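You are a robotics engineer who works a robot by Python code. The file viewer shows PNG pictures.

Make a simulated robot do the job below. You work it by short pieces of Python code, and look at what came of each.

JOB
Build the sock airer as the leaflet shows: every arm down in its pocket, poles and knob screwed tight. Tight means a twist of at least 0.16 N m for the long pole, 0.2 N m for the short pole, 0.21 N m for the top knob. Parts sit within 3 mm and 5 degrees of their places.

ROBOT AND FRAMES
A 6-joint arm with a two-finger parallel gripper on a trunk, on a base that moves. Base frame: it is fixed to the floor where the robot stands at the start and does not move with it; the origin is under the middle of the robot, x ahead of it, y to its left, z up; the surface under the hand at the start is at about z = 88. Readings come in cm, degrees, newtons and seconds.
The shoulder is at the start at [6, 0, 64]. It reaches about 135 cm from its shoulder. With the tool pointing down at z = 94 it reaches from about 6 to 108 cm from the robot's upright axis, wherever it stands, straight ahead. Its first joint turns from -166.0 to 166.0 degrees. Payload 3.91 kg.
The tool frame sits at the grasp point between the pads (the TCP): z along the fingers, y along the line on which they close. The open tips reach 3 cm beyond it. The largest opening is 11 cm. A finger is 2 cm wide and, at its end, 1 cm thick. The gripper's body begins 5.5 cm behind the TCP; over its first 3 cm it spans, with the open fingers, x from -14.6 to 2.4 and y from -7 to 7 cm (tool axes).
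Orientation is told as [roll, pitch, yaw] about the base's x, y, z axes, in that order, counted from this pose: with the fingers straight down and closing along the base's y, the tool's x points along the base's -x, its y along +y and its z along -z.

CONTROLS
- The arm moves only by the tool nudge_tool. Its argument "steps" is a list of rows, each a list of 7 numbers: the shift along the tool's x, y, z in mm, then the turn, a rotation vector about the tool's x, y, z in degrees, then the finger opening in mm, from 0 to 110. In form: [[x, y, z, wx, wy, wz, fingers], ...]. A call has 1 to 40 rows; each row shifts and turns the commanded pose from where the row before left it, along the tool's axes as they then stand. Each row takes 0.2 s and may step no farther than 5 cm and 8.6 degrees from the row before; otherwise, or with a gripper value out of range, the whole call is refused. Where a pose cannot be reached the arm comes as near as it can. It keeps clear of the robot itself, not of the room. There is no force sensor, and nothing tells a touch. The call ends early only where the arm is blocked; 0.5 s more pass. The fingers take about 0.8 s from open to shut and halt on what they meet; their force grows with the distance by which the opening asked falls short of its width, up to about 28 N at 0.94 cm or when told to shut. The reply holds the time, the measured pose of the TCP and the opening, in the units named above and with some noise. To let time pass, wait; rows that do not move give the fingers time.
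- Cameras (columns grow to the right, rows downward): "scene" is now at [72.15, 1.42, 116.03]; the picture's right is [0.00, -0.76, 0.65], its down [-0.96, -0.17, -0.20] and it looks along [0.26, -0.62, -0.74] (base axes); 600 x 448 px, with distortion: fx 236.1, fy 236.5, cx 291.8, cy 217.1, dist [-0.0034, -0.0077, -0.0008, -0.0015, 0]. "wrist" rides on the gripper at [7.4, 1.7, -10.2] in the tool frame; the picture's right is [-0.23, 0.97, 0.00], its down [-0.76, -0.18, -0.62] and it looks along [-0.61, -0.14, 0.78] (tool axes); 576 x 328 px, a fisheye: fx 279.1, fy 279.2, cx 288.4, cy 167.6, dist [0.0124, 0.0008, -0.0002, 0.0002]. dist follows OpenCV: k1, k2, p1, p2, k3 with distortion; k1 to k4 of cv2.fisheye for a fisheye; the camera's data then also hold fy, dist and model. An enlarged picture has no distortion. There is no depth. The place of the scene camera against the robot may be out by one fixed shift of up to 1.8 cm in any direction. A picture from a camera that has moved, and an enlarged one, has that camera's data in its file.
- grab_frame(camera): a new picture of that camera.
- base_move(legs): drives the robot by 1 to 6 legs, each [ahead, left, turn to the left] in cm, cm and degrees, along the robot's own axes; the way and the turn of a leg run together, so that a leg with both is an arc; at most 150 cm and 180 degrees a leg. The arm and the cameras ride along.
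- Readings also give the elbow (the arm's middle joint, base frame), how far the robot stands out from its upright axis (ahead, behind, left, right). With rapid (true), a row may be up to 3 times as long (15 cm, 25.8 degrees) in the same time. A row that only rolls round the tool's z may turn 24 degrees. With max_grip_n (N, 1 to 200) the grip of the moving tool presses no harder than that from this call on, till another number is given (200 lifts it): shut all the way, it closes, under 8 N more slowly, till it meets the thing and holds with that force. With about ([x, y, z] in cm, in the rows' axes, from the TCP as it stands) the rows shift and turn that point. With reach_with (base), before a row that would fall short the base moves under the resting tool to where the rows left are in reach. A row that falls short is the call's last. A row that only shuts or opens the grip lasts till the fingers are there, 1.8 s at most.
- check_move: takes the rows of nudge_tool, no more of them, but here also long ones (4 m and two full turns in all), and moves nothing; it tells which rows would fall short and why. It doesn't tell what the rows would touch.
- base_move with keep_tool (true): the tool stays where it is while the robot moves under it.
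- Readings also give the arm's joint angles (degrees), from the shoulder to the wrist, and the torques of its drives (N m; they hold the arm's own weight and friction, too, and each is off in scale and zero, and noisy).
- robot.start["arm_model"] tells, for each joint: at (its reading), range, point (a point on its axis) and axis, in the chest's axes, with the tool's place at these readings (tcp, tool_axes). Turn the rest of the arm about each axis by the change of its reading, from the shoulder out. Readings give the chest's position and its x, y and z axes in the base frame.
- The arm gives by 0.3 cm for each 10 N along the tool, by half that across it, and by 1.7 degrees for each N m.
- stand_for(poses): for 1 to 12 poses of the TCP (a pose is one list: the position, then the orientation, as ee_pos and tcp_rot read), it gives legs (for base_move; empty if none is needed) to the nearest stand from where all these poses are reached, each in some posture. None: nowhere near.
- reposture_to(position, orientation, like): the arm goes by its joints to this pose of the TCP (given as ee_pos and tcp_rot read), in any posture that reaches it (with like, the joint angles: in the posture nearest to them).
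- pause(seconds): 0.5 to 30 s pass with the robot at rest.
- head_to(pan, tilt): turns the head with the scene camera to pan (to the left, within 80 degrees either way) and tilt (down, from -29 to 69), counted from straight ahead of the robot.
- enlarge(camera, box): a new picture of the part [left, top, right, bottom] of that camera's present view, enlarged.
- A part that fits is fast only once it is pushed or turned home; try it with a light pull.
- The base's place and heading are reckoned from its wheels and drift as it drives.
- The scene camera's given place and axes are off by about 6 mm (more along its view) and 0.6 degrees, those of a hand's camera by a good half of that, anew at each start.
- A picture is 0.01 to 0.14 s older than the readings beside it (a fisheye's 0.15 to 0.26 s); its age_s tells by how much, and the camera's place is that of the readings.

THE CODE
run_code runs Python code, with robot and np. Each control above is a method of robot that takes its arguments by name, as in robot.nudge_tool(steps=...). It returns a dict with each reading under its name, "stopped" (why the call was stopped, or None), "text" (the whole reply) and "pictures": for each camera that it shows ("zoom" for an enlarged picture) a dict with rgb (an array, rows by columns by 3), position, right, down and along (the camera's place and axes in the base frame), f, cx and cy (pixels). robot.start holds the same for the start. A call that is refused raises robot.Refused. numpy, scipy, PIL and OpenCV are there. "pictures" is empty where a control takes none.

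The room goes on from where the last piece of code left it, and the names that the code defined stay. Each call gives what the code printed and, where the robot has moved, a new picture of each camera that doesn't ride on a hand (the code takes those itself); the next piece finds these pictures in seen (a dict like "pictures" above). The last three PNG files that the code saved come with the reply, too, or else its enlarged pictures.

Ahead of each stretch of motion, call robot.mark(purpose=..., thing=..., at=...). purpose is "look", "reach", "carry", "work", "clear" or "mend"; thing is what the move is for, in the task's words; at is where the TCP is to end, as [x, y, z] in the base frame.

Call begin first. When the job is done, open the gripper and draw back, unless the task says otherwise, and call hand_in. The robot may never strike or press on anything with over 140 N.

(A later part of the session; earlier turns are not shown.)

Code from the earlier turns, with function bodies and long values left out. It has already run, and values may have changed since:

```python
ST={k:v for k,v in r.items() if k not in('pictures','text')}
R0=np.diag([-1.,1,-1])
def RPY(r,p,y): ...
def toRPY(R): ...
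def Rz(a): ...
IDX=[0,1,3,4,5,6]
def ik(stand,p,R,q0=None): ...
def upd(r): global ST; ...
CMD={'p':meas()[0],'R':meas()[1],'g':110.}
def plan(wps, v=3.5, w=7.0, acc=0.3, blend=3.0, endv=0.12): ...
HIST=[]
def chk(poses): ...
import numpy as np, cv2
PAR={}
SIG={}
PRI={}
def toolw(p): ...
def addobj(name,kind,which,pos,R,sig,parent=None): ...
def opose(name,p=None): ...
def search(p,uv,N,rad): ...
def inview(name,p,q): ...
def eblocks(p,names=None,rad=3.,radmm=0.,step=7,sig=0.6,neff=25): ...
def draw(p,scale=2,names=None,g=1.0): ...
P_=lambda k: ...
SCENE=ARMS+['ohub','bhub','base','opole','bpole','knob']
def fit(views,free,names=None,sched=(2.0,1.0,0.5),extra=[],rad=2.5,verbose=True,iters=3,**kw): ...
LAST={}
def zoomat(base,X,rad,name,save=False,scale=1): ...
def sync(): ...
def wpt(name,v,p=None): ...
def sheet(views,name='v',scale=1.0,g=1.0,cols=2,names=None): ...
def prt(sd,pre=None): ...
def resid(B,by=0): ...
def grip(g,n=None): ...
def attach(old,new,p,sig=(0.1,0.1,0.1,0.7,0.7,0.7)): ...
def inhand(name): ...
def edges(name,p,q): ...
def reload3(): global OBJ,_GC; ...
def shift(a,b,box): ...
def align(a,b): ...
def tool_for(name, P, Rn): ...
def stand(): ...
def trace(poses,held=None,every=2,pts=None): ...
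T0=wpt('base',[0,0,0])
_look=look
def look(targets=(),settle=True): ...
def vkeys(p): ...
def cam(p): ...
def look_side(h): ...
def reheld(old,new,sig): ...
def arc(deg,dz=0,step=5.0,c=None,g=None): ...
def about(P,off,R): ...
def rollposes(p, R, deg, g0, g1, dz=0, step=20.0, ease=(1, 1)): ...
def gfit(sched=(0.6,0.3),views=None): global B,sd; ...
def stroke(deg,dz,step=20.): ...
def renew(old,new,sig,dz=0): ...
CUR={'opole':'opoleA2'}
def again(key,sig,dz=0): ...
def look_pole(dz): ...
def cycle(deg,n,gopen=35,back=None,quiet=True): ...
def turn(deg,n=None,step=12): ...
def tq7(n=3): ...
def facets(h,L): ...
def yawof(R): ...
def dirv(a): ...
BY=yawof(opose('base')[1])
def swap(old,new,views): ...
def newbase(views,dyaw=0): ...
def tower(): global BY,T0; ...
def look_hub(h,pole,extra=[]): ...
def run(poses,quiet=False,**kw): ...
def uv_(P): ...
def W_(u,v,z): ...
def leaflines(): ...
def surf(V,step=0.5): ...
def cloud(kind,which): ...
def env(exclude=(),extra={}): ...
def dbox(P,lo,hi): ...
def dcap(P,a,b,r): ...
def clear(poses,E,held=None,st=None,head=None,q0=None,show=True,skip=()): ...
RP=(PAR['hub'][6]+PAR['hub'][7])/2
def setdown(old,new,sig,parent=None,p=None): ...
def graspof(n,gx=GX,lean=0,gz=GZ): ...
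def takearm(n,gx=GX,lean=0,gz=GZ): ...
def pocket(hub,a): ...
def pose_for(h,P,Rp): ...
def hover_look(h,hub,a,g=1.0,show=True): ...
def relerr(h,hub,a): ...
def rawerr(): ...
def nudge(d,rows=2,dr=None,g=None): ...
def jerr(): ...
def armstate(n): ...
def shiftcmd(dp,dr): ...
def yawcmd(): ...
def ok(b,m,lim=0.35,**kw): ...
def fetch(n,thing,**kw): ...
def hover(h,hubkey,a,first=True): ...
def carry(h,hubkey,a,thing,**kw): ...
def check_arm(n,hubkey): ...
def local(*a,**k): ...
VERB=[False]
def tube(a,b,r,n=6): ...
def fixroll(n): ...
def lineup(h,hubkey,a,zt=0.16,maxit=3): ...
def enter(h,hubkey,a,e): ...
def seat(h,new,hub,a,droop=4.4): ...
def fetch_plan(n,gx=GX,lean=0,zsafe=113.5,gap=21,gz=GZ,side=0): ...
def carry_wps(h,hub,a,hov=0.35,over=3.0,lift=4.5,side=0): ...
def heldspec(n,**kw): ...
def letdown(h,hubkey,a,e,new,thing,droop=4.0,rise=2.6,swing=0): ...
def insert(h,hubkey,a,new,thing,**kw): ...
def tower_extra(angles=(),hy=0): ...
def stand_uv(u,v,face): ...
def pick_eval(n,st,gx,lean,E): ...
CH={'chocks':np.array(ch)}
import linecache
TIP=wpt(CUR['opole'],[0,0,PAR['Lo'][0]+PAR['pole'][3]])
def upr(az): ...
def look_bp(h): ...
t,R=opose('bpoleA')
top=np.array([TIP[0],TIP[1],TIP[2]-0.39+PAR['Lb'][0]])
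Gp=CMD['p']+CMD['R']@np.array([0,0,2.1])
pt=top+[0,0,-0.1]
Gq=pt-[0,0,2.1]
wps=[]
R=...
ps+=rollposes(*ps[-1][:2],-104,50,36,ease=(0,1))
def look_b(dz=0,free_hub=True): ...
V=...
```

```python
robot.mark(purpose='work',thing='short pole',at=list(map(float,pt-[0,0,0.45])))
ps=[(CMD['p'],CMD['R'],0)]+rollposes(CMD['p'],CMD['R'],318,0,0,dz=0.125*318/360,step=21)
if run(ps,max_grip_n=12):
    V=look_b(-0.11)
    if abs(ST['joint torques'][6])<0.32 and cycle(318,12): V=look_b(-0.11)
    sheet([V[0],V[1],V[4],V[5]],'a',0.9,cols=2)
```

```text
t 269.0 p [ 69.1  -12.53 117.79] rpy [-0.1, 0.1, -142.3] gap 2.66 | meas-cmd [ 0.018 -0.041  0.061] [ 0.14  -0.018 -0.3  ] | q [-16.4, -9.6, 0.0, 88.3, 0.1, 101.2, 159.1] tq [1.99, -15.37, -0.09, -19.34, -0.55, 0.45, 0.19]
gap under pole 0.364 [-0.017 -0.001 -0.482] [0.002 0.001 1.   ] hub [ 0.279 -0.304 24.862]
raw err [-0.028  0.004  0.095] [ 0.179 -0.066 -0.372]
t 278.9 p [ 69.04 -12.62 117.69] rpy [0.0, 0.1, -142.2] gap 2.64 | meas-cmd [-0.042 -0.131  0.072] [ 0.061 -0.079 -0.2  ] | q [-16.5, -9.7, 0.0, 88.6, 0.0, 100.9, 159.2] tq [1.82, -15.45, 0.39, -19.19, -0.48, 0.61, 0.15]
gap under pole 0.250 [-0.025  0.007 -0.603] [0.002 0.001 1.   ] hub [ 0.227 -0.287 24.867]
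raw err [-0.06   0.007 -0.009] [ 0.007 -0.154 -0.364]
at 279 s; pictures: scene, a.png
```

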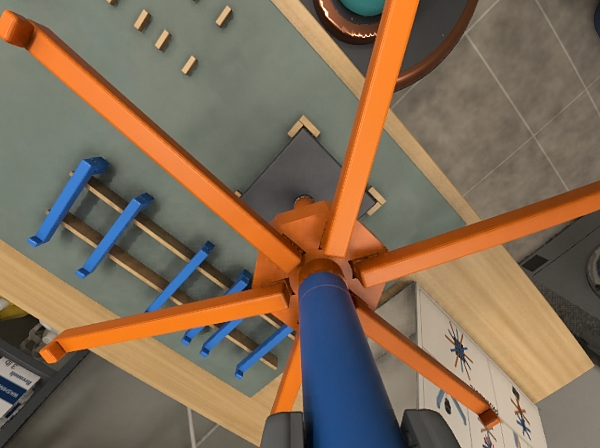

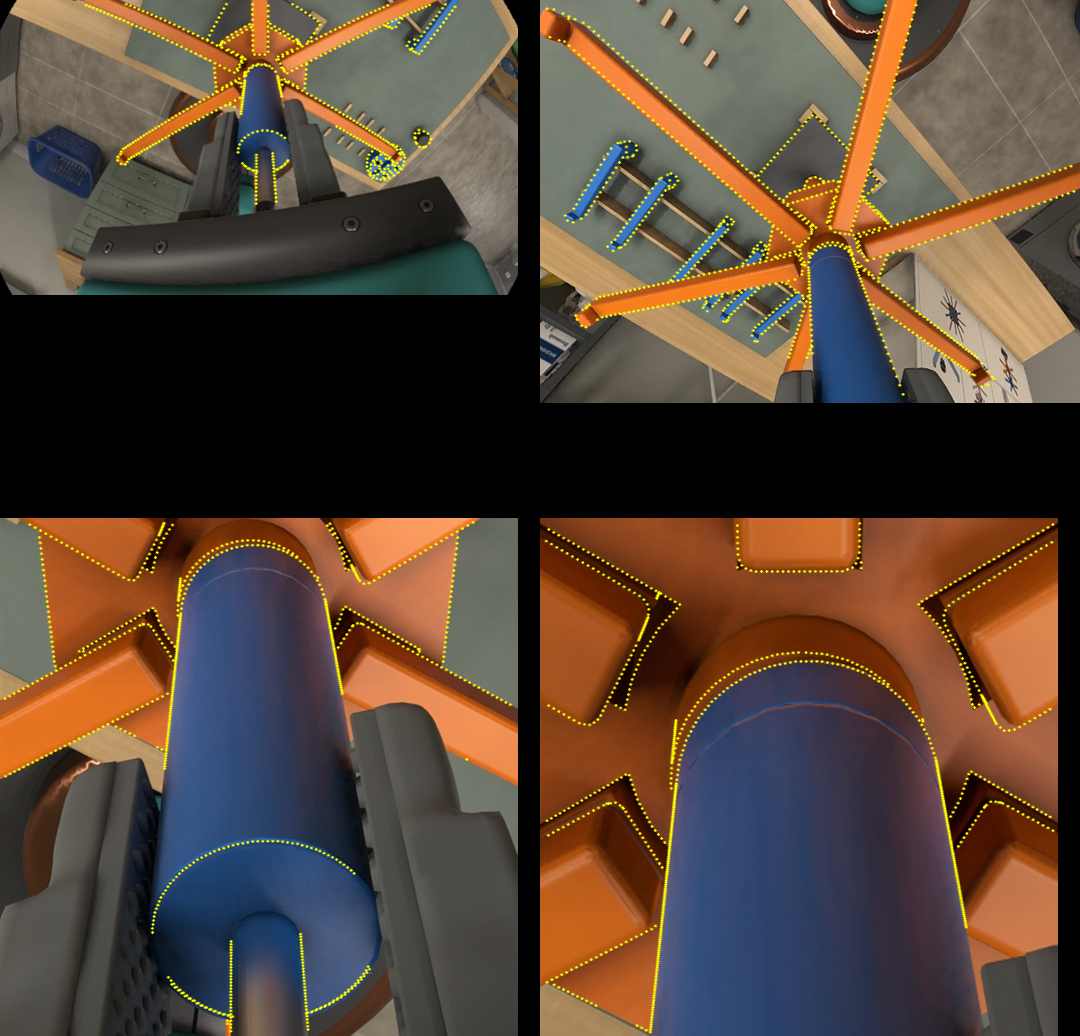

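```python
if cycle(318,12):
    V=look_b(-0.11)
    t,R=opose(CUR['bpole']); gp=t[2]-wpt(CUR['ohub'],[0,0,PAR['hub'][2]+PAR['hub'][4]])[2]
    if gp>0.12 and cycle(318,12): V=look_b(-0.11)
    sheet([V[0],V[1],V[5],V[6]],'a',0.9,cols=2)
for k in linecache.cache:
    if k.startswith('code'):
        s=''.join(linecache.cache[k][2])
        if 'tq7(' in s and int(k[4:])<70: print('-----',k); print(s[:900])
print([(h['t'],h['joint angles'][6],h['joint torques'][6],h['finger_gap']) for h in HIST if 55<h['t']<95])
```

```text
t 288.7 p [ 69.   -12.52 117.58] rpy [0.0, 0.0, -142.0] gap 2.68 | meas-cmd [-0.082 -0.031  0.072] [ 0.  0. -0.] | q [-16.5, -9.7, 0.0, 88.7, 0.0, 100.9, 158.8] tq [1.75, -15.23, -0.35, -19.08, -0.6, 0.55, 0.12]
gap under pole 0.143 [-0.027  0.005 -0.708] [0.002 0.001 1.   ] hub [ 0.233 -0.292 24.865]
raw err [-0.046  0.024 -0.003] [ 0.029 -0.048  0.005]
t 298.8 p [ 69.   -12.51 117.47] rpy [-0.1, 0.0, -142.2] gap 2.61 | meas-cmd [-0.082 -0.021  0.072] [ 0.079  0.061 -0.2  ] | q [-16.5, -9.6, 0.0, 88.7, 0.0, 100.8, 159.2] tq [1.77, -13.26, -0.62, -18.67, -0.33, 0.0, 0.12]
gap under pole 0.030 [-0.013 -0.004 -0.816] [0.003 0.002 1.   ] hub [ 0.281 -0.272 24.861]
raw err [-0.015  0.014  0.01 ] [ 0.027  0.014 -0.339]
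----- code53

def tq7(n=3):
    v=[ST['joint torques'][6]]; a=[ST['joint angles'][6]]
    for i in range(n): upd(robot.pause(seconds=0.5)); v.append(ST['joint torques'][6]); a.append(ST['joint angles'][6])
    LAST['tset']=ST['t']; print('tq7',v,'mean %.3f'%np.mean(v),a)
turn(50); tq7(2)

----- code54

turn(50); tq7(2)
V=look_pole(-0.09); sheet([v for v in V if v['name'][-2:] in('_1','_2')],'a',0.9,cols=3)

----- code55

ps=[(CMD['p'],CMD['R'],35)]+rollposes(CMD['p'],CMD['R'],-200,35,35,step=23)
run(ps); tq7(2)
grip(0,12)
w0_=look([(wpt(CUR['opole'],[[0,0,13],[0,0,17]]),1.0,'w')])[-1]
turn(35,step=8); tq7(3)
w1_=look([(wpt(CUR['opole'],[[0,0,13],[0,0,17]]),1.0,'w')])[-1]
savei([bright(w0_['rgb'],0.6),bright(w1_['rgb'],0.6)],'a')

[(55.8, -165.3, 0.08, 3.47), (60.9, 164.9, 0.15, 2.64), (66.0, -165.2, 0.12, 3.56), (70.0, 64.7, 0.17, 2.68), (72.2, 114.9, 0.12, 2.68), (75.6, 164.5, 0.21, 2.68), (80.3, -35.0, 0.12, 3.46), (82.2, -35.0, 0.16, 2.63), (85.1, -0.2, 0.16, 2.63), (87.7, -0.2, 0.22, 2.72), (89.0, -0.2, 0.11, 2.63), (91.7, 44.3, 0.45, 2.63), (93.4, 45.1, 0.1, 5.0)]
at 299 s; pictures: scene, a.png
```

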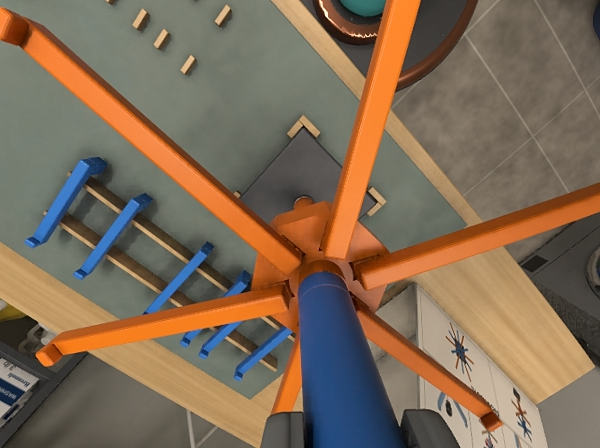

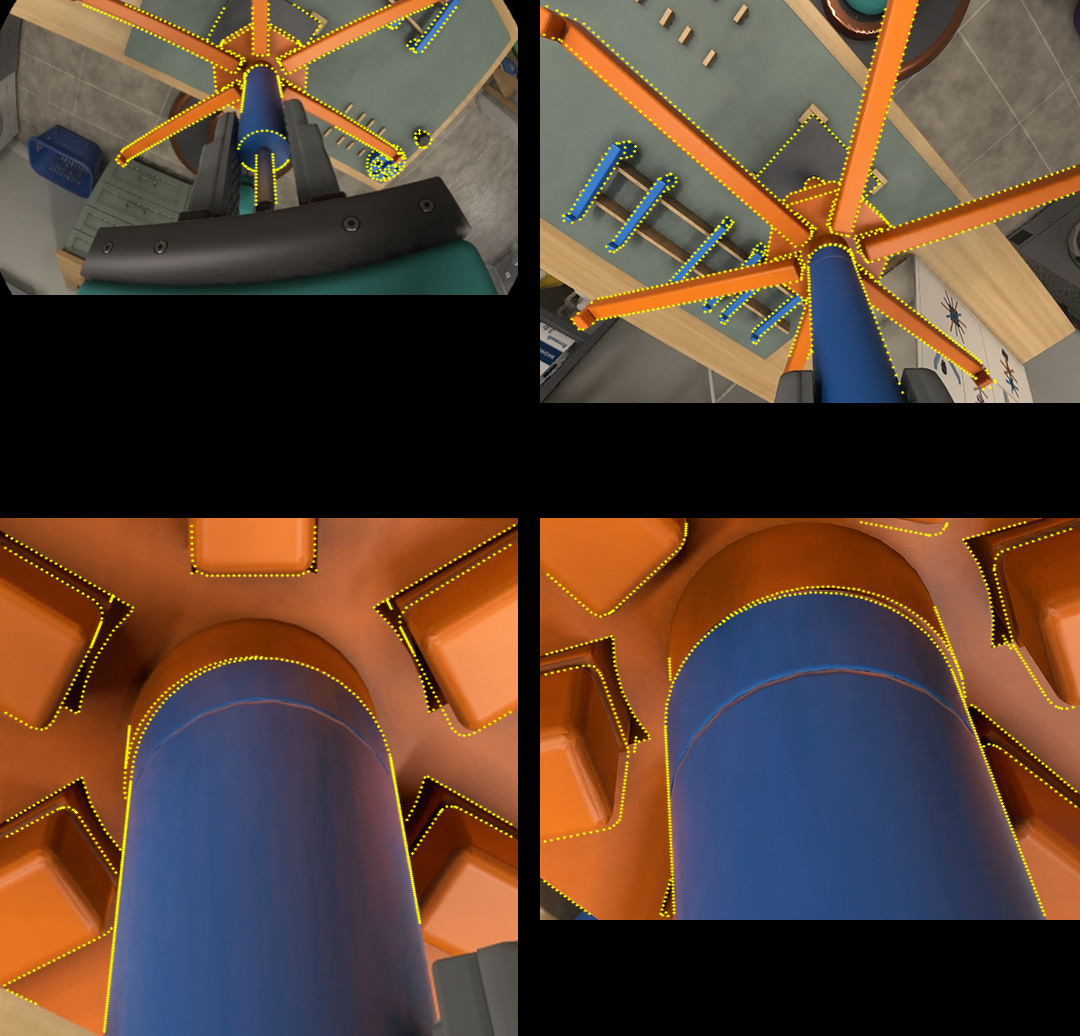

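```python
ps=[(CMD['p'],CMD['R'],35)]+rollposes(CMD['p'],CMD['R'],-300,35,35,step=23)
if run(ps,quiet=True):
    ps=[(CMD['p'],CMD['R'],0)]+rollposes(CMD['p'],CMD['R'],120,0,0,dz=0.03,step=15)
    run(ps,max_grip_n=19); tq7(1)
    V=look_b(-0.03)
```

```text
t 306.7 p [ 69.03 -12.57 117.41] rpy [-0.1, -0.1, 38.1] gap 2.62 | meas-cmd [-0.052 -0.081  0.042] [-0.017 -0.14   0.1  ] | q [-16.6, -9.8, 0.0, 88.9, 0.0, 100.6, -21.1] tq [0.36, -14.76, -0.17, -20.1, 0.01, -0.15, 0.39]
tq7 [0.39, 0.38] mean 0.385 [-21.1, -21.0]
  fit med 0.63
gap under pole -0.002 [-0.063 -0.02  -0.812] [0.001 0.001 1.   ] hub [ 0.168 -0.192 24.781]
raw err [-0.057 -0.02  -0.003] [ 0.036 -0.284  0.039]
at 307 s; pictures: scene, 861_zoom.png, 862_zoom.png, 863_zoom.png
```

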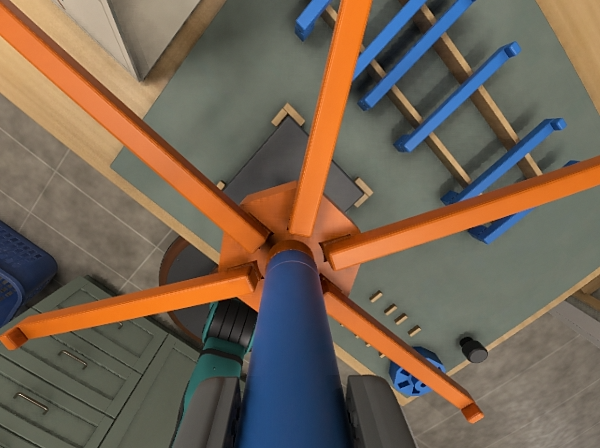

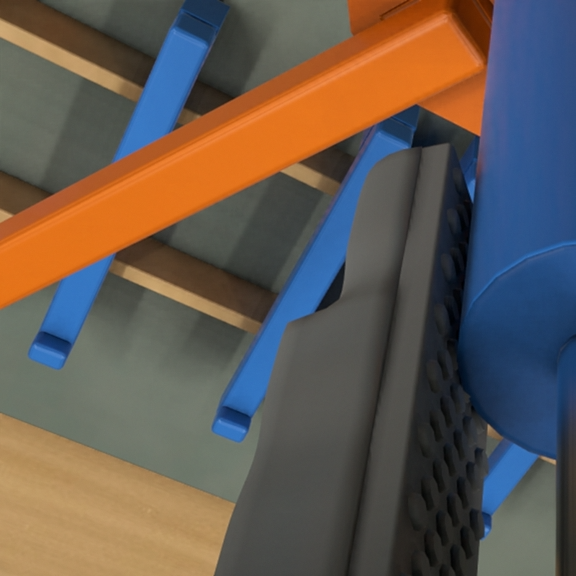

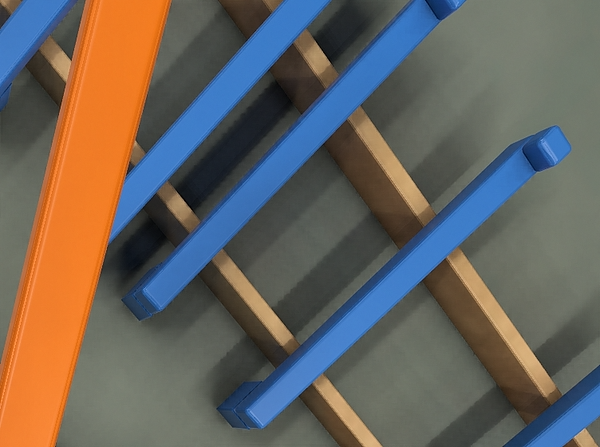

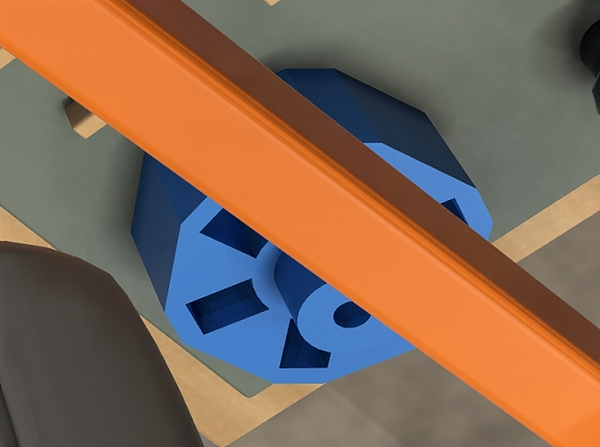

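```python
turn(15,step=6); tq7(2)
V=look_b(0)
```

```text
j7 -6.5 tq [1.38, -14.0, 0.07, -20.05, -0.39, -0.4, 0.43] gap 2.62 yaw lag 0.5
tq7 [0.43, 0.44, 0.4] mean 0.423 [-6.5, -6.3, -6.2]
  fit med 0.62
gap under pole 0.004 [-0.058 -0.01  -0.861] [-0.     0.002  1.   ] hub [ 0.175 -0.157 24.457]
raw err [-0.093 -0.019 -0.067] [-0.091 -0.117  0.171]
at 310 s; pictures: scene, 876_zoom.png, 877_zoom.png, 878_zoom.png
```

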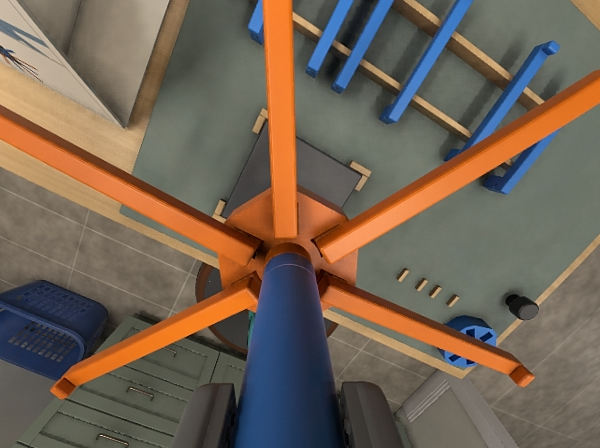

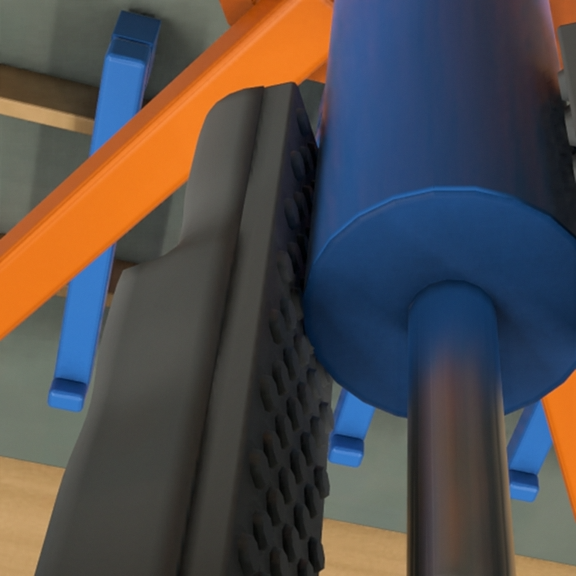

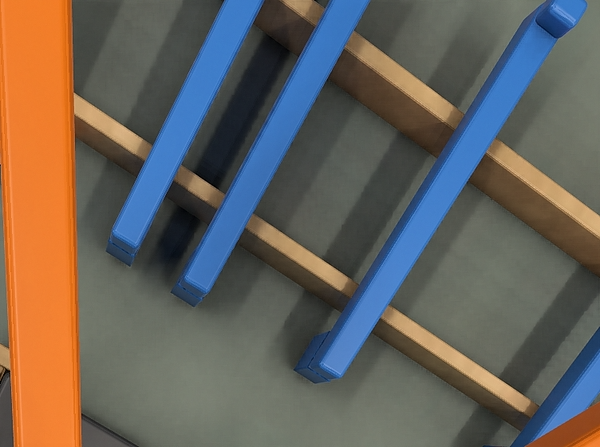

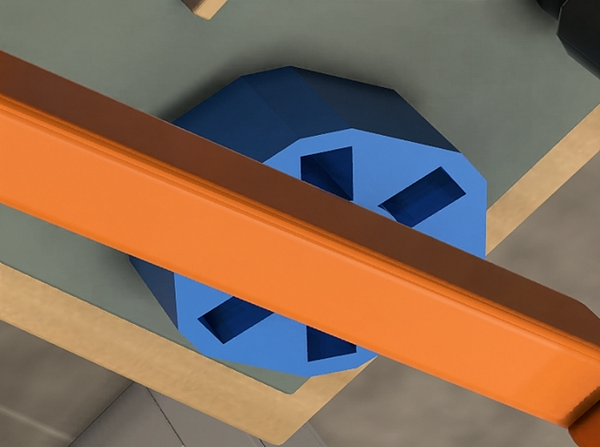

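```python
th,Rh_=opose('bhub'); yh=yawof(Rh_); pg=th+[0,0,3.8]; Rg=RPY(0,0,yh); p0=CMD['p']
xd=CMD['R'][:,0]
wps=[(p0+[0,0,3.2]+xd*2.5,RPY(0,0,21),70),(W_(-6.5,-11,121),RPY(0,0,8),90),(W_(-7.3,-33,113),RPY(0,0,yh+3),94),(pg+[0,0,6],Rg,94),(pg+[0,0,3],Rg,94),(pg,Rg,94,1.5)]
c0=dict(CMD); CMD['g']=45
ps=[(CMD['p'],CMD['R'],45)]+plan(wps,w=8,blend=3); CMD.update(c0)
b,m,q=clear(ps,env(extra=CH)); trace(ps,every=3); chk(ps)
print([round(clear([x],env(),show=False)[0]['finger'][0],1) for x in ps[:9]])
zbh=wpt(CUR['bpole'],[0,0,PAR['Lb'][0]])[2]; print(zbh)
X=tower_extra((BY-60,BY-120,BY+180,BY+120,BY+60),BY); X.pop('BPOLE')
EE=env(exclude=('bhub',),extra=X)
for u0,v0 in((5,-76),(12,-76),(20,-76),(28,-76),(66,0)):
    st=stand_uv(u0,v0,W_(10,0,0))
    print('stand',u0,v0,np.round(st,1))
    for gx,lean in((7.2,35),(9,30),(10.5,25)):
        hs=heldspec('b4',gx=gx,lean=lean); out=[]
        for a in(0,-30,-60):
            Rp=Rz(BY+a); P=np.array([T0[0],T0[1],zbh+2.2+2.6])+Rp[:,0]*RP; A=Rp@hs[3].T; q,e,m,pts=ik(st,P-A@hs[2],A); out.append((a,round(q[5]),round(q[3])))
        print('  ',gx,lean,out,[pick_eval(n,st,gx,lean,EE)[:3] for n in('b1','b3','b4','b6','b9')])
    print('   knob j6',ik(st,np.array([T0[0],T0[1],125.0]),RPY(0,0,st[2]))[0][IDX].round(1))
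```

```text
n 22 joint margin 9.4 [ -7. -16.  91.   0. 106.  -3.] ikerr 0.00 {'finger': (0.3, 'chocks', 21), 'palm': (1.2, 'bpole_14', 0), 'body': (4.2, 'bpole_14', 0), 'cam': (4.8, 'bpole_14', 0), 'head': (3.5, 'bpole_14', 1)}
0 [ 69.1 -12.5 117.4] [-16.  -9.  89.   0. 101.  -6.] m14 wrist [ 69. -12. 138.] elb [ 18. -28. 123.] 
3 [ 65.8 -15.2 120.6] [-14. -12.  88.   0. 105.  -4.] m10 wrist [ 66. -15. 141.] elb [ 16. -28. 123.] 
6 [ 61.3 -24.3 120.4] [ -2. -17.  92.  -0. 105.  -3.] m10 wrist [ 61. -24. 141.] elb [ 10. -27. 122.] 
9 [ 60.  -33.8 116.9] [ 12. -19.  97.  -0. 102.  -6.] m13 wrist [ 60. -34. 137.] elb [  8. -23. 121.] 
12 [ 58.7 -43.3 113.2] [ 26. -18. 101.  -0.  98.  -8.] m17 wrist [ 59. -43. 134.] elb [ 10. -20. 122.] 
15 [ 58.3 -46.3 103.7] [ 30. -19. 111.  -0.  88.  -8.] m27 wrist [ 58. -46. 124.] elb [ 11. -19. 122.] 
18 [ 58.1 -47.1  96. ] [ 31. -18. 119.  -0.  80.  -8.] m28 wrist [ 58. -47. 117.] elb [ 11. -19. 122.] 
21 [ 58.1 -47.1  92.9] [ 31. -18. 121.  -0.  76.  -8.] m26 wrist [ 58. -47. 113.] elb [ 11. -19. 122.] 
every row is in reach
[0.9, 1.1, 1.7, 2.3, 3.8, 5.9, 8.1, 10.0, 9.8]
117.46848953511163
stand 5 -76 [ 66.4 -88.6  80.4]
   7.2 35 [(0, 113, 54), (-30, 93, 71), (-60, 76, 82)] [(1.7, 'head', 'table'), (1.6, 'head', 'table'), (1.6, 'head', 'table'), (1.6, 'head', 'table'), (1.7, 'head', 'table')]
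   9 30 [(0, 114, 52), (-30, 96, 70), (-60, 81, 80)] [(2.6, 'cam', 'oP1'), (2.5, 'cam', 'oP1'), (2.6, 'head', 'table'), (2.6, 'head', 'table'), (2.6, 'head', 'table')]
   10.5 25 [(0, 115, 50), (-30, 99, 68), (-60, 86, 79)] [(2.6, 'upper', 'table'), (2.9, 'cam', 'oP1'), (3.5, 'head', 'table'), (3.5, 'head', 'table'), (3.2, 'cam', 'oP6')]
   knob j6 [ -8.2  17.4  49.1   0.  113.7   8.2]
stand 12 -76 [ 73.3 -89.3  85.7]
   7.2 35 [(0, 110, 57), (-30, 90, 73), (-60, 74, 82)] [(1.7, 'head', 'table'), (1.6, 'head', 'table'), (1.6, 'head', 'table'), (1.6, 'head', 'table'), (1.7, 'head', 'table')]
   9 30 [(0, 111, 54), (-30, 93, 71), (-60, 79, 81)] [(2.6, 'cam', 'oP1'), (2.5, 'cam', 'oP1'), (2.6, 'head', 'table'), (2.6, 'head', 'table'), (2.6, 'head', 'table')]
   10.5 25 [(0, 112, 53), (-30, 96, 70), (-60, 84, 79)] [(2.9, 'cam', 'oP1'), (2.9, 'cam', 'oP1'), (3.5, 'head', 'table'), (3.5, 'head', 'table'), (3.2, 'cam', 'oP6')]
   knob j6 [ -8.1  18.5  47.6   0.  114.2   8.2]
stand 20 -76 [ 81.3 -90.1  91.7]
   7.2 35 [(0, 106, 58), (-30, 86, 73), (-60, 71, 81)] [(1.7, 'head', 'table'), (1.6, 'head', 'table'), (1.6, 'head', 'table'), (1.6, 'head', 'table'), (1.7, 'head', 'table')]
   9 30 [(0, 108, 56), (-30, 90, 72), (-60, 77, 80)] [(2.6, 'cam', 'oP1'), (2.5, 'cam', 'oP1'), (2.6, 'head', 'table'), (2.6, 'head', 'table'), (2.6, 'head', 'table')]
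   10.5 25 [(0, 110, 54), (-30, 94, 70), (-60, 83, 78)] [(2.9, 'cam', 'oP1'), (2.9, 'cam', 'oP1'), (3.5, 'head', 'table'), (3.5, 'head', 'table'), (3.2, 'cam', 'oP6')]
   knob j6 [ -7.9  20.8  44.2   0.  115.4   7.9]
stand 28 -76 [ 89.2 -90.9  97.5]
   7.2 35 [(0, 103, 58), (-30, 83, 73), (-60, 70, 80)] [(1.7, 'head', 'table'), (1.6, 'head', 'table'), (1.6, 'head', 'table'), (1.6, 'head', 'table'), (1.7, 'head', 'table')]
   9 30 [(0, 105, 56), (-30, 87, 71), (-60, 76, 78)] [(2.6, 'cam', 'oP1'), (2.5, 'cam', 'oP1'), (2.6, 'head', 'table'), (2.6, 'head', 'table'), (2.6, 'head', 'table')]
   10.5 25 [(0, 107, 54), (-30, 91, 70), (-60, 82, 77)] [(2.9, 'cam', 'oP1'), (2.9, 'cam', 'oP1'), (3.5, 'head', 'table'), (3.5, 'head', 'table'), (3.2, 'cam', 'oP6')]
   knob j6 [ -7.5  24.5  38.3   0.  117.5   7.5]
stand 66 0 [134.7 -19.2 174.2]
   7.2 35 [(0, 71, 92), (-30, 80, 89), (-60, 97, 80)] [(1.7, 'head', 'table'), (1.6, 'head', 'table'), (1.6, 'head', 'table'), (1.6, 'head', 'table'), (1.7, 'head', 'table')]
   9 30 [(0, 77, 91), (-30, 85, 87), (-60, 100, 78)] [(2.6, 'cam', 'oP1'), (2.5, 'cam', 'oP1'), (2.6, 'head', 'table'), (2.6, 'head', 'table'), (2.6, 'head', 'table')]
   10.5 25 [(0, 83, 89), (-30, 89, 86), (-60, 102, 77)] [(2.9, 'cam', 'oP1'), (2.9, 'cam', 'oP1'), (3.5, 'head', 'table'), (3.5, 'head', 'table'), (3.2, 'cam', 'oP6')]
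   knob j6 [ -0.1   5.5  65.   -0.  109.8   0.1]
at 310 s; pictures: scene
```

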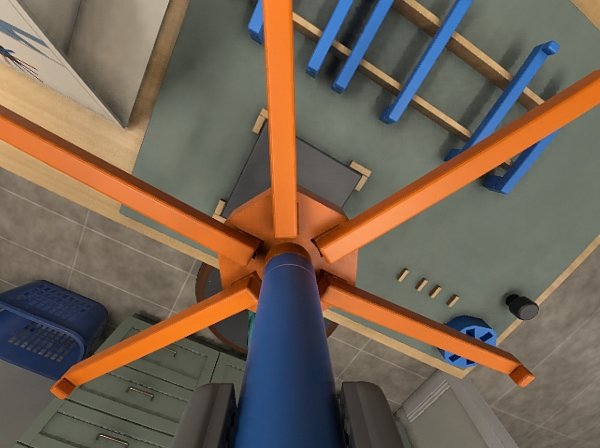

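```python
pg=th+[0,0,3.85]
wps=[(p0+[0,0,3.2]+xd*2.5,RPY(0,0,21),70),(W_(-6.5,-11,121),RPY(0,0,8),90),(W_(-7.3,-33,113),RPY(0,0,yh+3),93),(pg+[0,0,6],Rg,93),(pg+[0,0,3],Rg,93),(pg,Rg,93,1.5)]
robot.mark(purpose='clear',thing='short pole',at=list(map(float,p0)))
grip(45,200)
ps=plan(wps,w=8,blend=3); b,m,q=clear(ps,env(extra=CH))
robot.mark(purpose='reach',thing='blue hub',at=list(map(float,pg)))
if ok(b,m,lim=0.3) and run(ps):
    V=look([(wpt('bhub',[0,0,2]),4.8),(wpt('knob',[0,0,1.5]),2.5,'s')])
    local(['obhub'],views=[v for v in V]); rawerr()
    tp,tR,_=toolw(LAST['w']); t,R=opose('bhub'); print('hub in tool',tR.T@(t-tp))
    sheet(V[:4],'a')
```

```text
t 310.3 p [ 69.06 -12.61 117.39] rpy [0.1, 0.3, 23.2] gap 4.51 | meas-cmd [-0.022 -0.121  0.025] [-0.026  0.315  0.2  ] | q [-16.5, -9.7, 0.0, 88.9, 0.0, 100.9, -6.2] tq [0.69, -14.99, 0.66, -20.34, -0.02, -0.35, 0.15]
n 21 joint margin 9.4 [ -7. -16.  91.   0. 106.  -3.] ikerr 0.00 {'finger': (0.3, 'chocks', 20), 'palm': (1.9, 'bpole_14', 0), 'body': (4.9, 'bpole_14', 0), 'cam': (5.7, 'bpole_14', 0), 'head': (3.5, 'bpole_14', 0)}
t 314.9 p [ 57.95 -46.99  92.75] rpy [0.3, 0.1, -22.1] gap 9.23 | meas-cmd [-0.197  0.131 -0.224] [ 0.316 -0.02   0.093] | q [31.5, -18.2, 0.0, 121.8, 0.2, 76.4, -9.0] tq [0.44, -7.72, 0.03, -20.62, -0.07, -0.4, 0.16]
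raw err [-0.129 -0.012 -0.202] [ 0.023 -0.235  0.033]
hub in tool [-0.148  0.059  3.649]
at 315 s; pictures: scene, a.png
```

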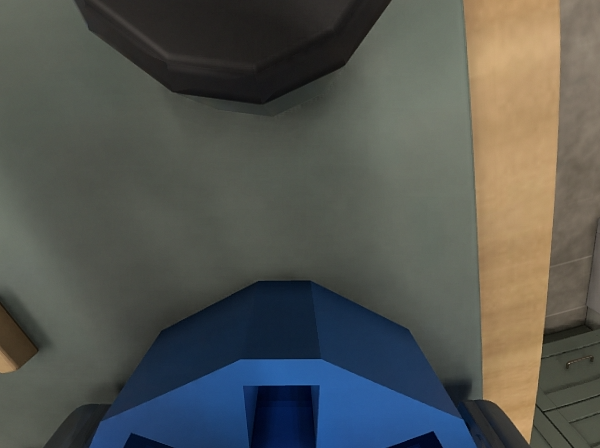

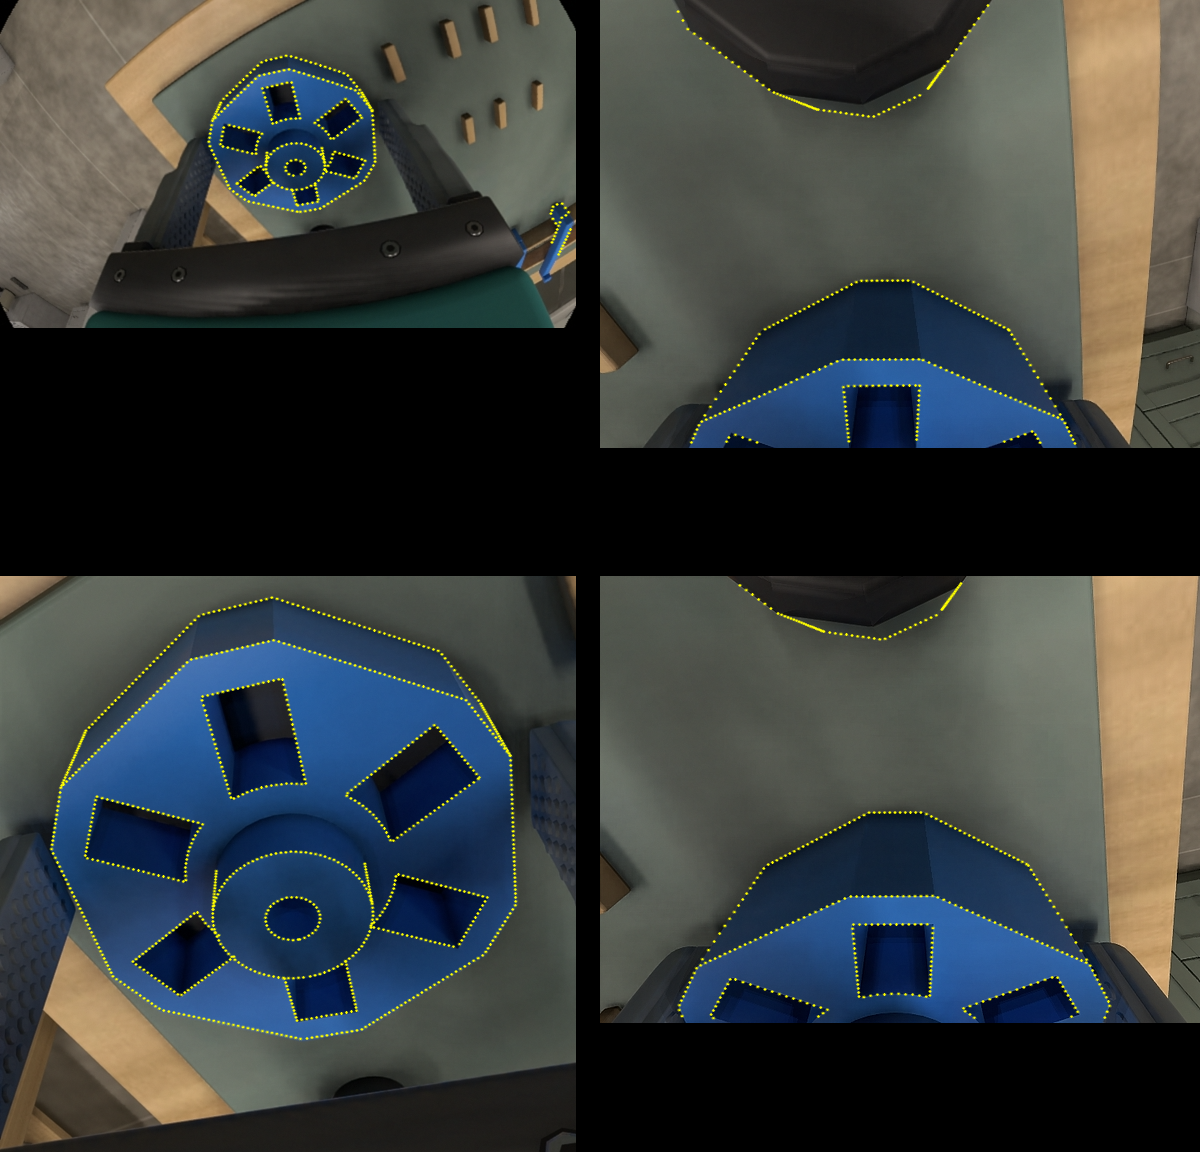

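```python
Vfloor=[V[0]]
grip(0)
attach('bhub','bhubH',LAST['w'],sig=(0.1,0.1,0.1,0.7,0.7,0.7)); PAR['obhubH'][1]=0; PRI['obhubH'][1]=0
bp=CUR['bpole']; TIPB=np.array([*(T0[:2]+[-0.02,-0.005]),zbh+PAR['pole'][3]]); print(TIPB,wpt(bp,[0,0,PAR['Lb'][0]+PAR['pole'][3]]))
YB=-5.8
ph,Rh=tool_for('bhubH',TIPB+[0,0,0.55],RPY(0,0,YB)); p0=CMD['p']
wps=[(p0+[0,0,5],None,0),(W_(-7,-33,115),RPY(0,0,-19),0),(W_(-3.5,-15,126.5),RPY(0,0,-11),0),(ph+[0,0,1.5],Rh,0),(ph,Rh,0,0.7)]
ps=plan(wps,w=8,blend=4); n=len(ps)
b,m,q=clear(ps,env(),'bhubH',skip=(0,1,2)+tuple(range(n-5,n))); chk(ps); print([round(x[0][2],1) for x in ps[-9:]],[round(np.linalg.norm((x[0]-ph)[:2]),1) for x in ps[-9:]])
if 7.6<ST['finger_gap']<8.0 and ok(b,m):
    robot.mark(purpose='carry',thing='blue hub',at=list(map(float,ph)))
    if run(ps):
        def look_bh(h):
            return look([(wpt(h,[0,0,2]),4.6,'w'),(wpt(CUR['ohub'],[0,0,2.4]),4.4),(wpt(CUR['bpole'],[[0,0,0],[0,0,13.5]]),1.6),(TIPB,2.0,'s'),(wpt(h,[0,0,3.4]),1.5,'w')])
        V=look_bh('bhubH'); print([v['name'] for v in V]); sheet(V[:2]+V[2:3]+V[-2:],'a',cols=3)
```

```text
t 317.0 p [ 57.93 -47.02  92.77] rpy [0.3, 0.1, -22.1] gap 7.83 | meas-cmd [-0.217  0.101 -0.204] [ 0.316 -0.02   0.093] | q [31.5, -18.2, 0.0, 121.7, 0.2, 76.4, -9.0] tq [0.04, -6.96, -0.13, -20.49, 0.07, -0.22, 0.19]
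[ 69.053 -12.495 121.649] [ 69.017 -12.476 121.649]
n 23 joint margin 3.7 [-13.  -8.  77.   0. 111.  20.] ikerr 0.00 {'finger': (1.2, 'bpole_14', 22), 'head': (5.3, 'knob', 0), 'held': (1.9, 'bpole_14', 17)}
every row is in reach
[np.float64(126.6), np.float64(126.9), np.float64(127.0), np.float64(127.1), np.float64(127.2), np.float64(127.1), np.float64(126.9), np.float64(126.3), np.float64(125.8)] [np.float64(12.4), np.float64(9.0), np.float64(5.9), np.float64(3.5), np.float64(1.9), np.float64(0.9), np.float64(0.2), np.float64(0.0), np.float64(0.0)]
t 321.9 p [ 68.6  -12.5  125.87] rpy [0.1, 0.0, -6.0] gap 7.83 | meas-cmd [-0.292 -0.014  0.022] [ 0.012  0.209 -0.2  ] | q [-16.6, -7.2, 0.0, 77.0, 0.1, 109.8, 22.9] tq [1.44, -17.14, 0.49, -18.42, -0.09, -0.3, 0.18]
['W75', 'S75', 'W75_0', 'W75_1', 'S75_1', 'W75_2', 'S75_2', 'S75_3', 'W75_4']
at 322 s; pictures: scene, a.png
```

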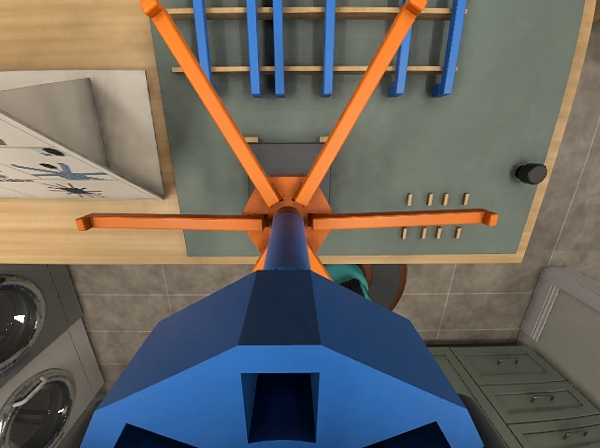

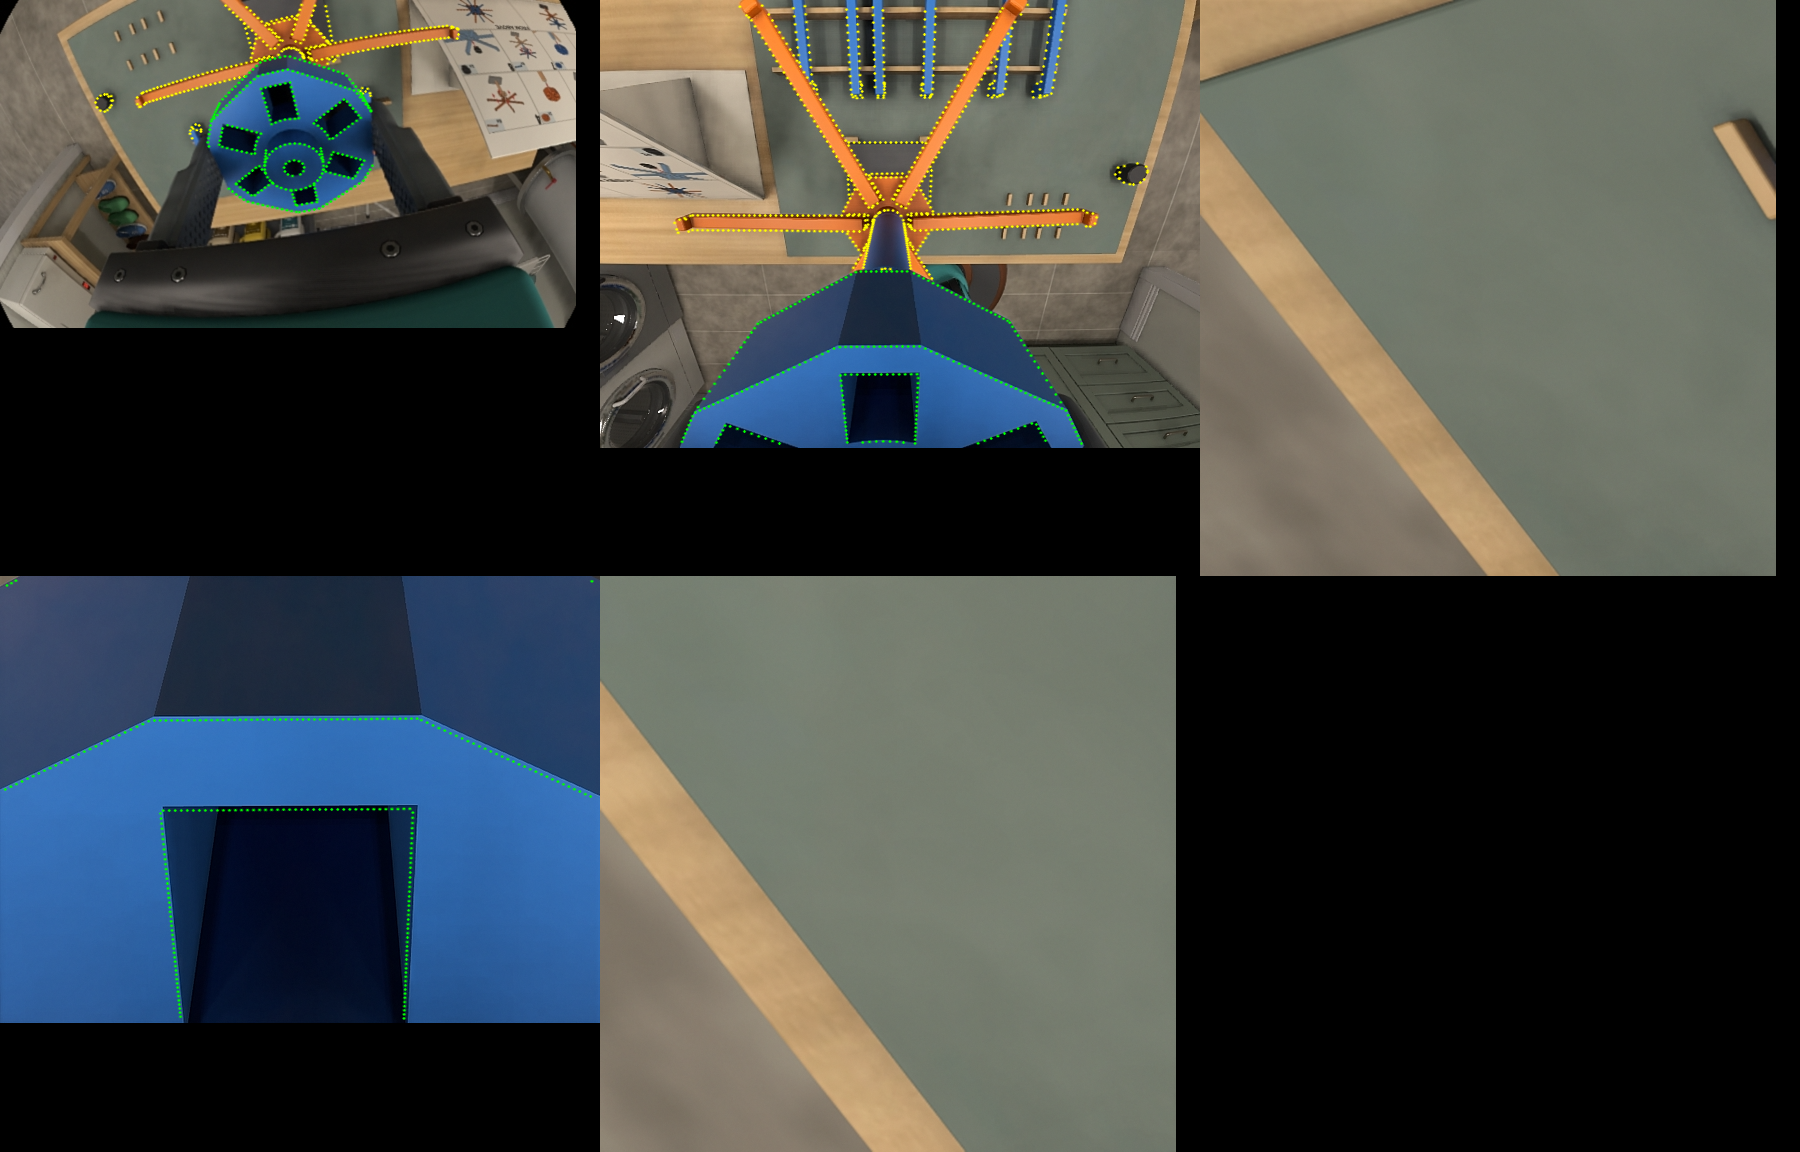

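```python
V=look_bh('bhubH')
bp=again('bpole',[0.03,0.03,0.03,0.15,0.15,0]); V=look_bh('bhubH')
hub=CUR['ohub']; PRI['o'+hub][:]=PAR['o'+hub]
VERB[0]=True; local(['obhubH','o'+bp,'o'+hub],sched=(3,2,1,0.5,0.3)); VERB[0]=False; rawerr()
t,R=opose('bhubH',LAST['w']); tip=wpt(bp,[0,0,PAR['Lb'][0]+PAR['pole'][3]]); print('hub-tip',t-tip,R[:,2],yawof(R),tip)
print([v['name'] for v in V]); sheet(V[2:],'a',0.9,cols=3)
```

```text
local: n 5121 med 0.52 | tool [ 68.732 -12.533 125.921] [ 0.062 -0.159 -5.975] | -cmd [-0.16  -0.047  0.074] [-0.042  0.055 -0.175] | corr [ 0.032 -0.011  0.015 -0.076 -0.052 -0.063] sd [0.032 0.027 0.014 0.042 0.051 0.02 ] hd [ 0.096 18.109]
   obhubH [-0.157  0.008  3.634  0.05  -0.062  0.031] sd [0.003 0.003 0.003 0.062 0.043 0.031]
   obpole_15 [ 69.047 -12.48  107.99    0.166  -0.071   0.   ] sd [0.018 0.014 0.019 0.055 0.107 0.   ]
   oohub_7 [ 69.023 -12.427 104.615  -0.002  -0.445   0.704] sd [0.015 0.011 0.015 0.06  0.085 0.023]
raw err [-0.161 -0.047  0.074] [-0.042  0.055 -0.175]
hub-tip [-0.124 -0.042  0.57 ] [-0.     0.002  1.   ] -6.127772816161369 [ 69.023 -12.497 121.718]
['W77', 'S77', 'W77_0', 'W77_1', 'S77_1', 'W77_2', 'S77_2', 'S77_3', 'W77_4']
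at 322 s; pictures: a.png
```

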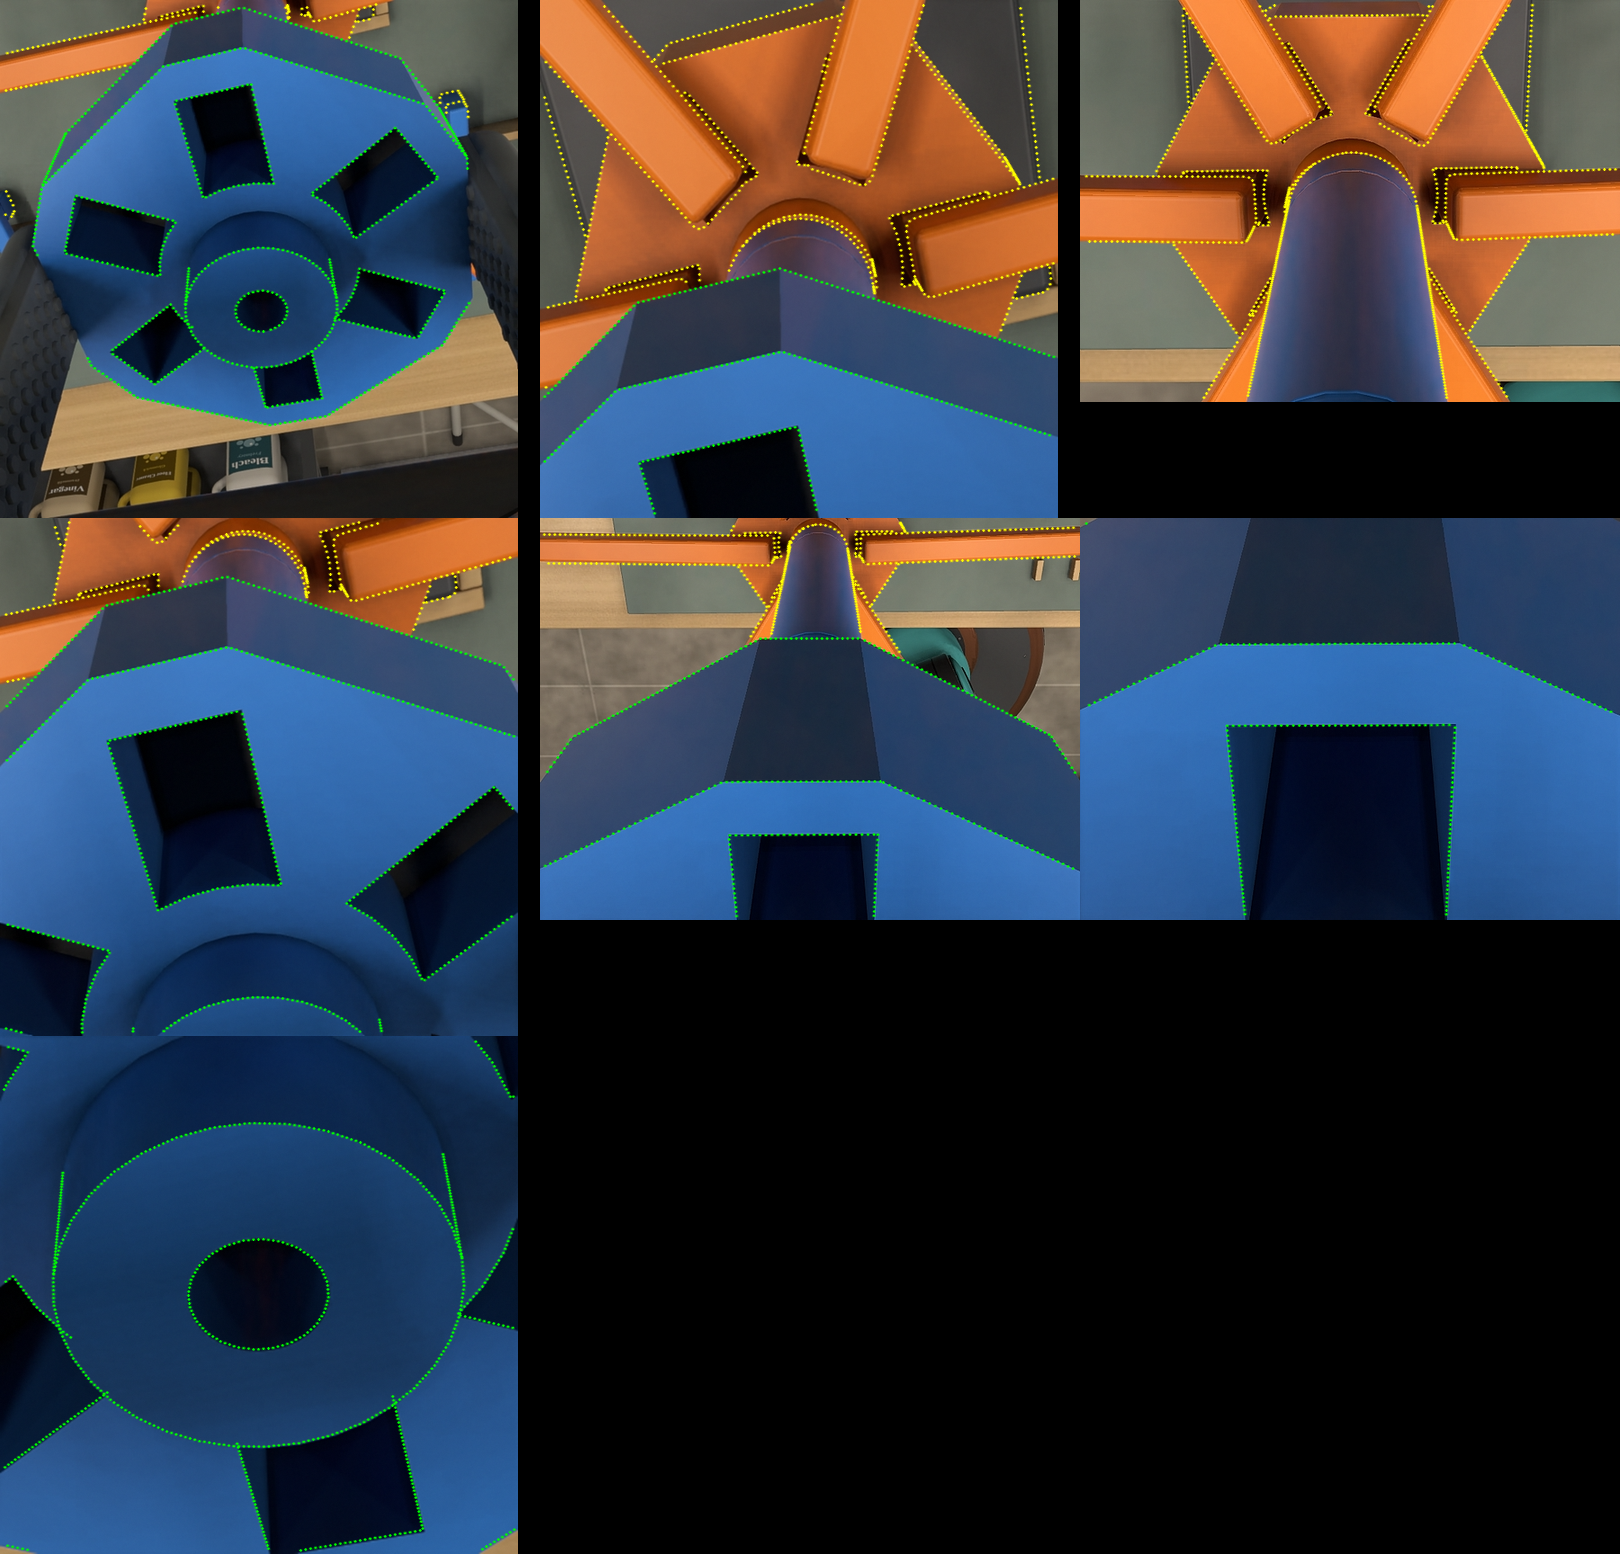

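```python
robot.mark(purpose='carry',thing='blue hub',at=list(map(float,CMD['p']+[0.1,0.03,-4.75])))
p0=CMD['p'].copy(); Rc=CMD['R'].copy(); d=np.array([0.105,0.03,0])
run([(p0+d*0.6+[0,0,-0.08],Rc,0),(p0+d+[0,0,-0.25],Rc,0),(p0+d+[0,0,-0.5],Rc,0),(p0+d+[0,0,-0.8],Rc,0),(p0+d+[0,0,-1.05],Rc,0)])
upd(robot.pause(seconds=0.5)); LAST['tset']=ST['t']; _look()
V=look_bh('bhubH'); local(['obhubH','o'+bp],sched=(2,1,0.5,0.3)); rawerr()
t,R=opose('bhubH',LAST['w']); tip=wpt(bp,[0,0,PAR['Lb'][0]+PAR['pole'][3]]); print('hub-tip',t-tip,R[:,2],yawof(R),PAR['obhubH'])
```

```text
t 323.9 p [ 68.9  -12.53 124.82] rpy [0.1, 0.0, -6.0] gap 7.83 | meas-cmd [-0.097 -0.074  0.022] [ 0.012  0.209 -0.2  ] | q [-16.6, -7.5, 0.0, 78.6, 0.1, 108.6, 22.9] tq [0.73, -16.83, 0.33, -18.86, -0.09, -0.4, 0.08]
raw err [-0.089 -0.052  0.009] [-0.043  0.064 -0.181]
hub-tip [ 0.041 -0.018 -0.546] [0.001 0.002 1.   ] -6.14456110664019 [-0.154  0.007  3.634  0.055 -0.024  0.042]
at 324 s; pictures: scene, 933_zoom.png, 934_zoom.png, 935_zoom.png
```

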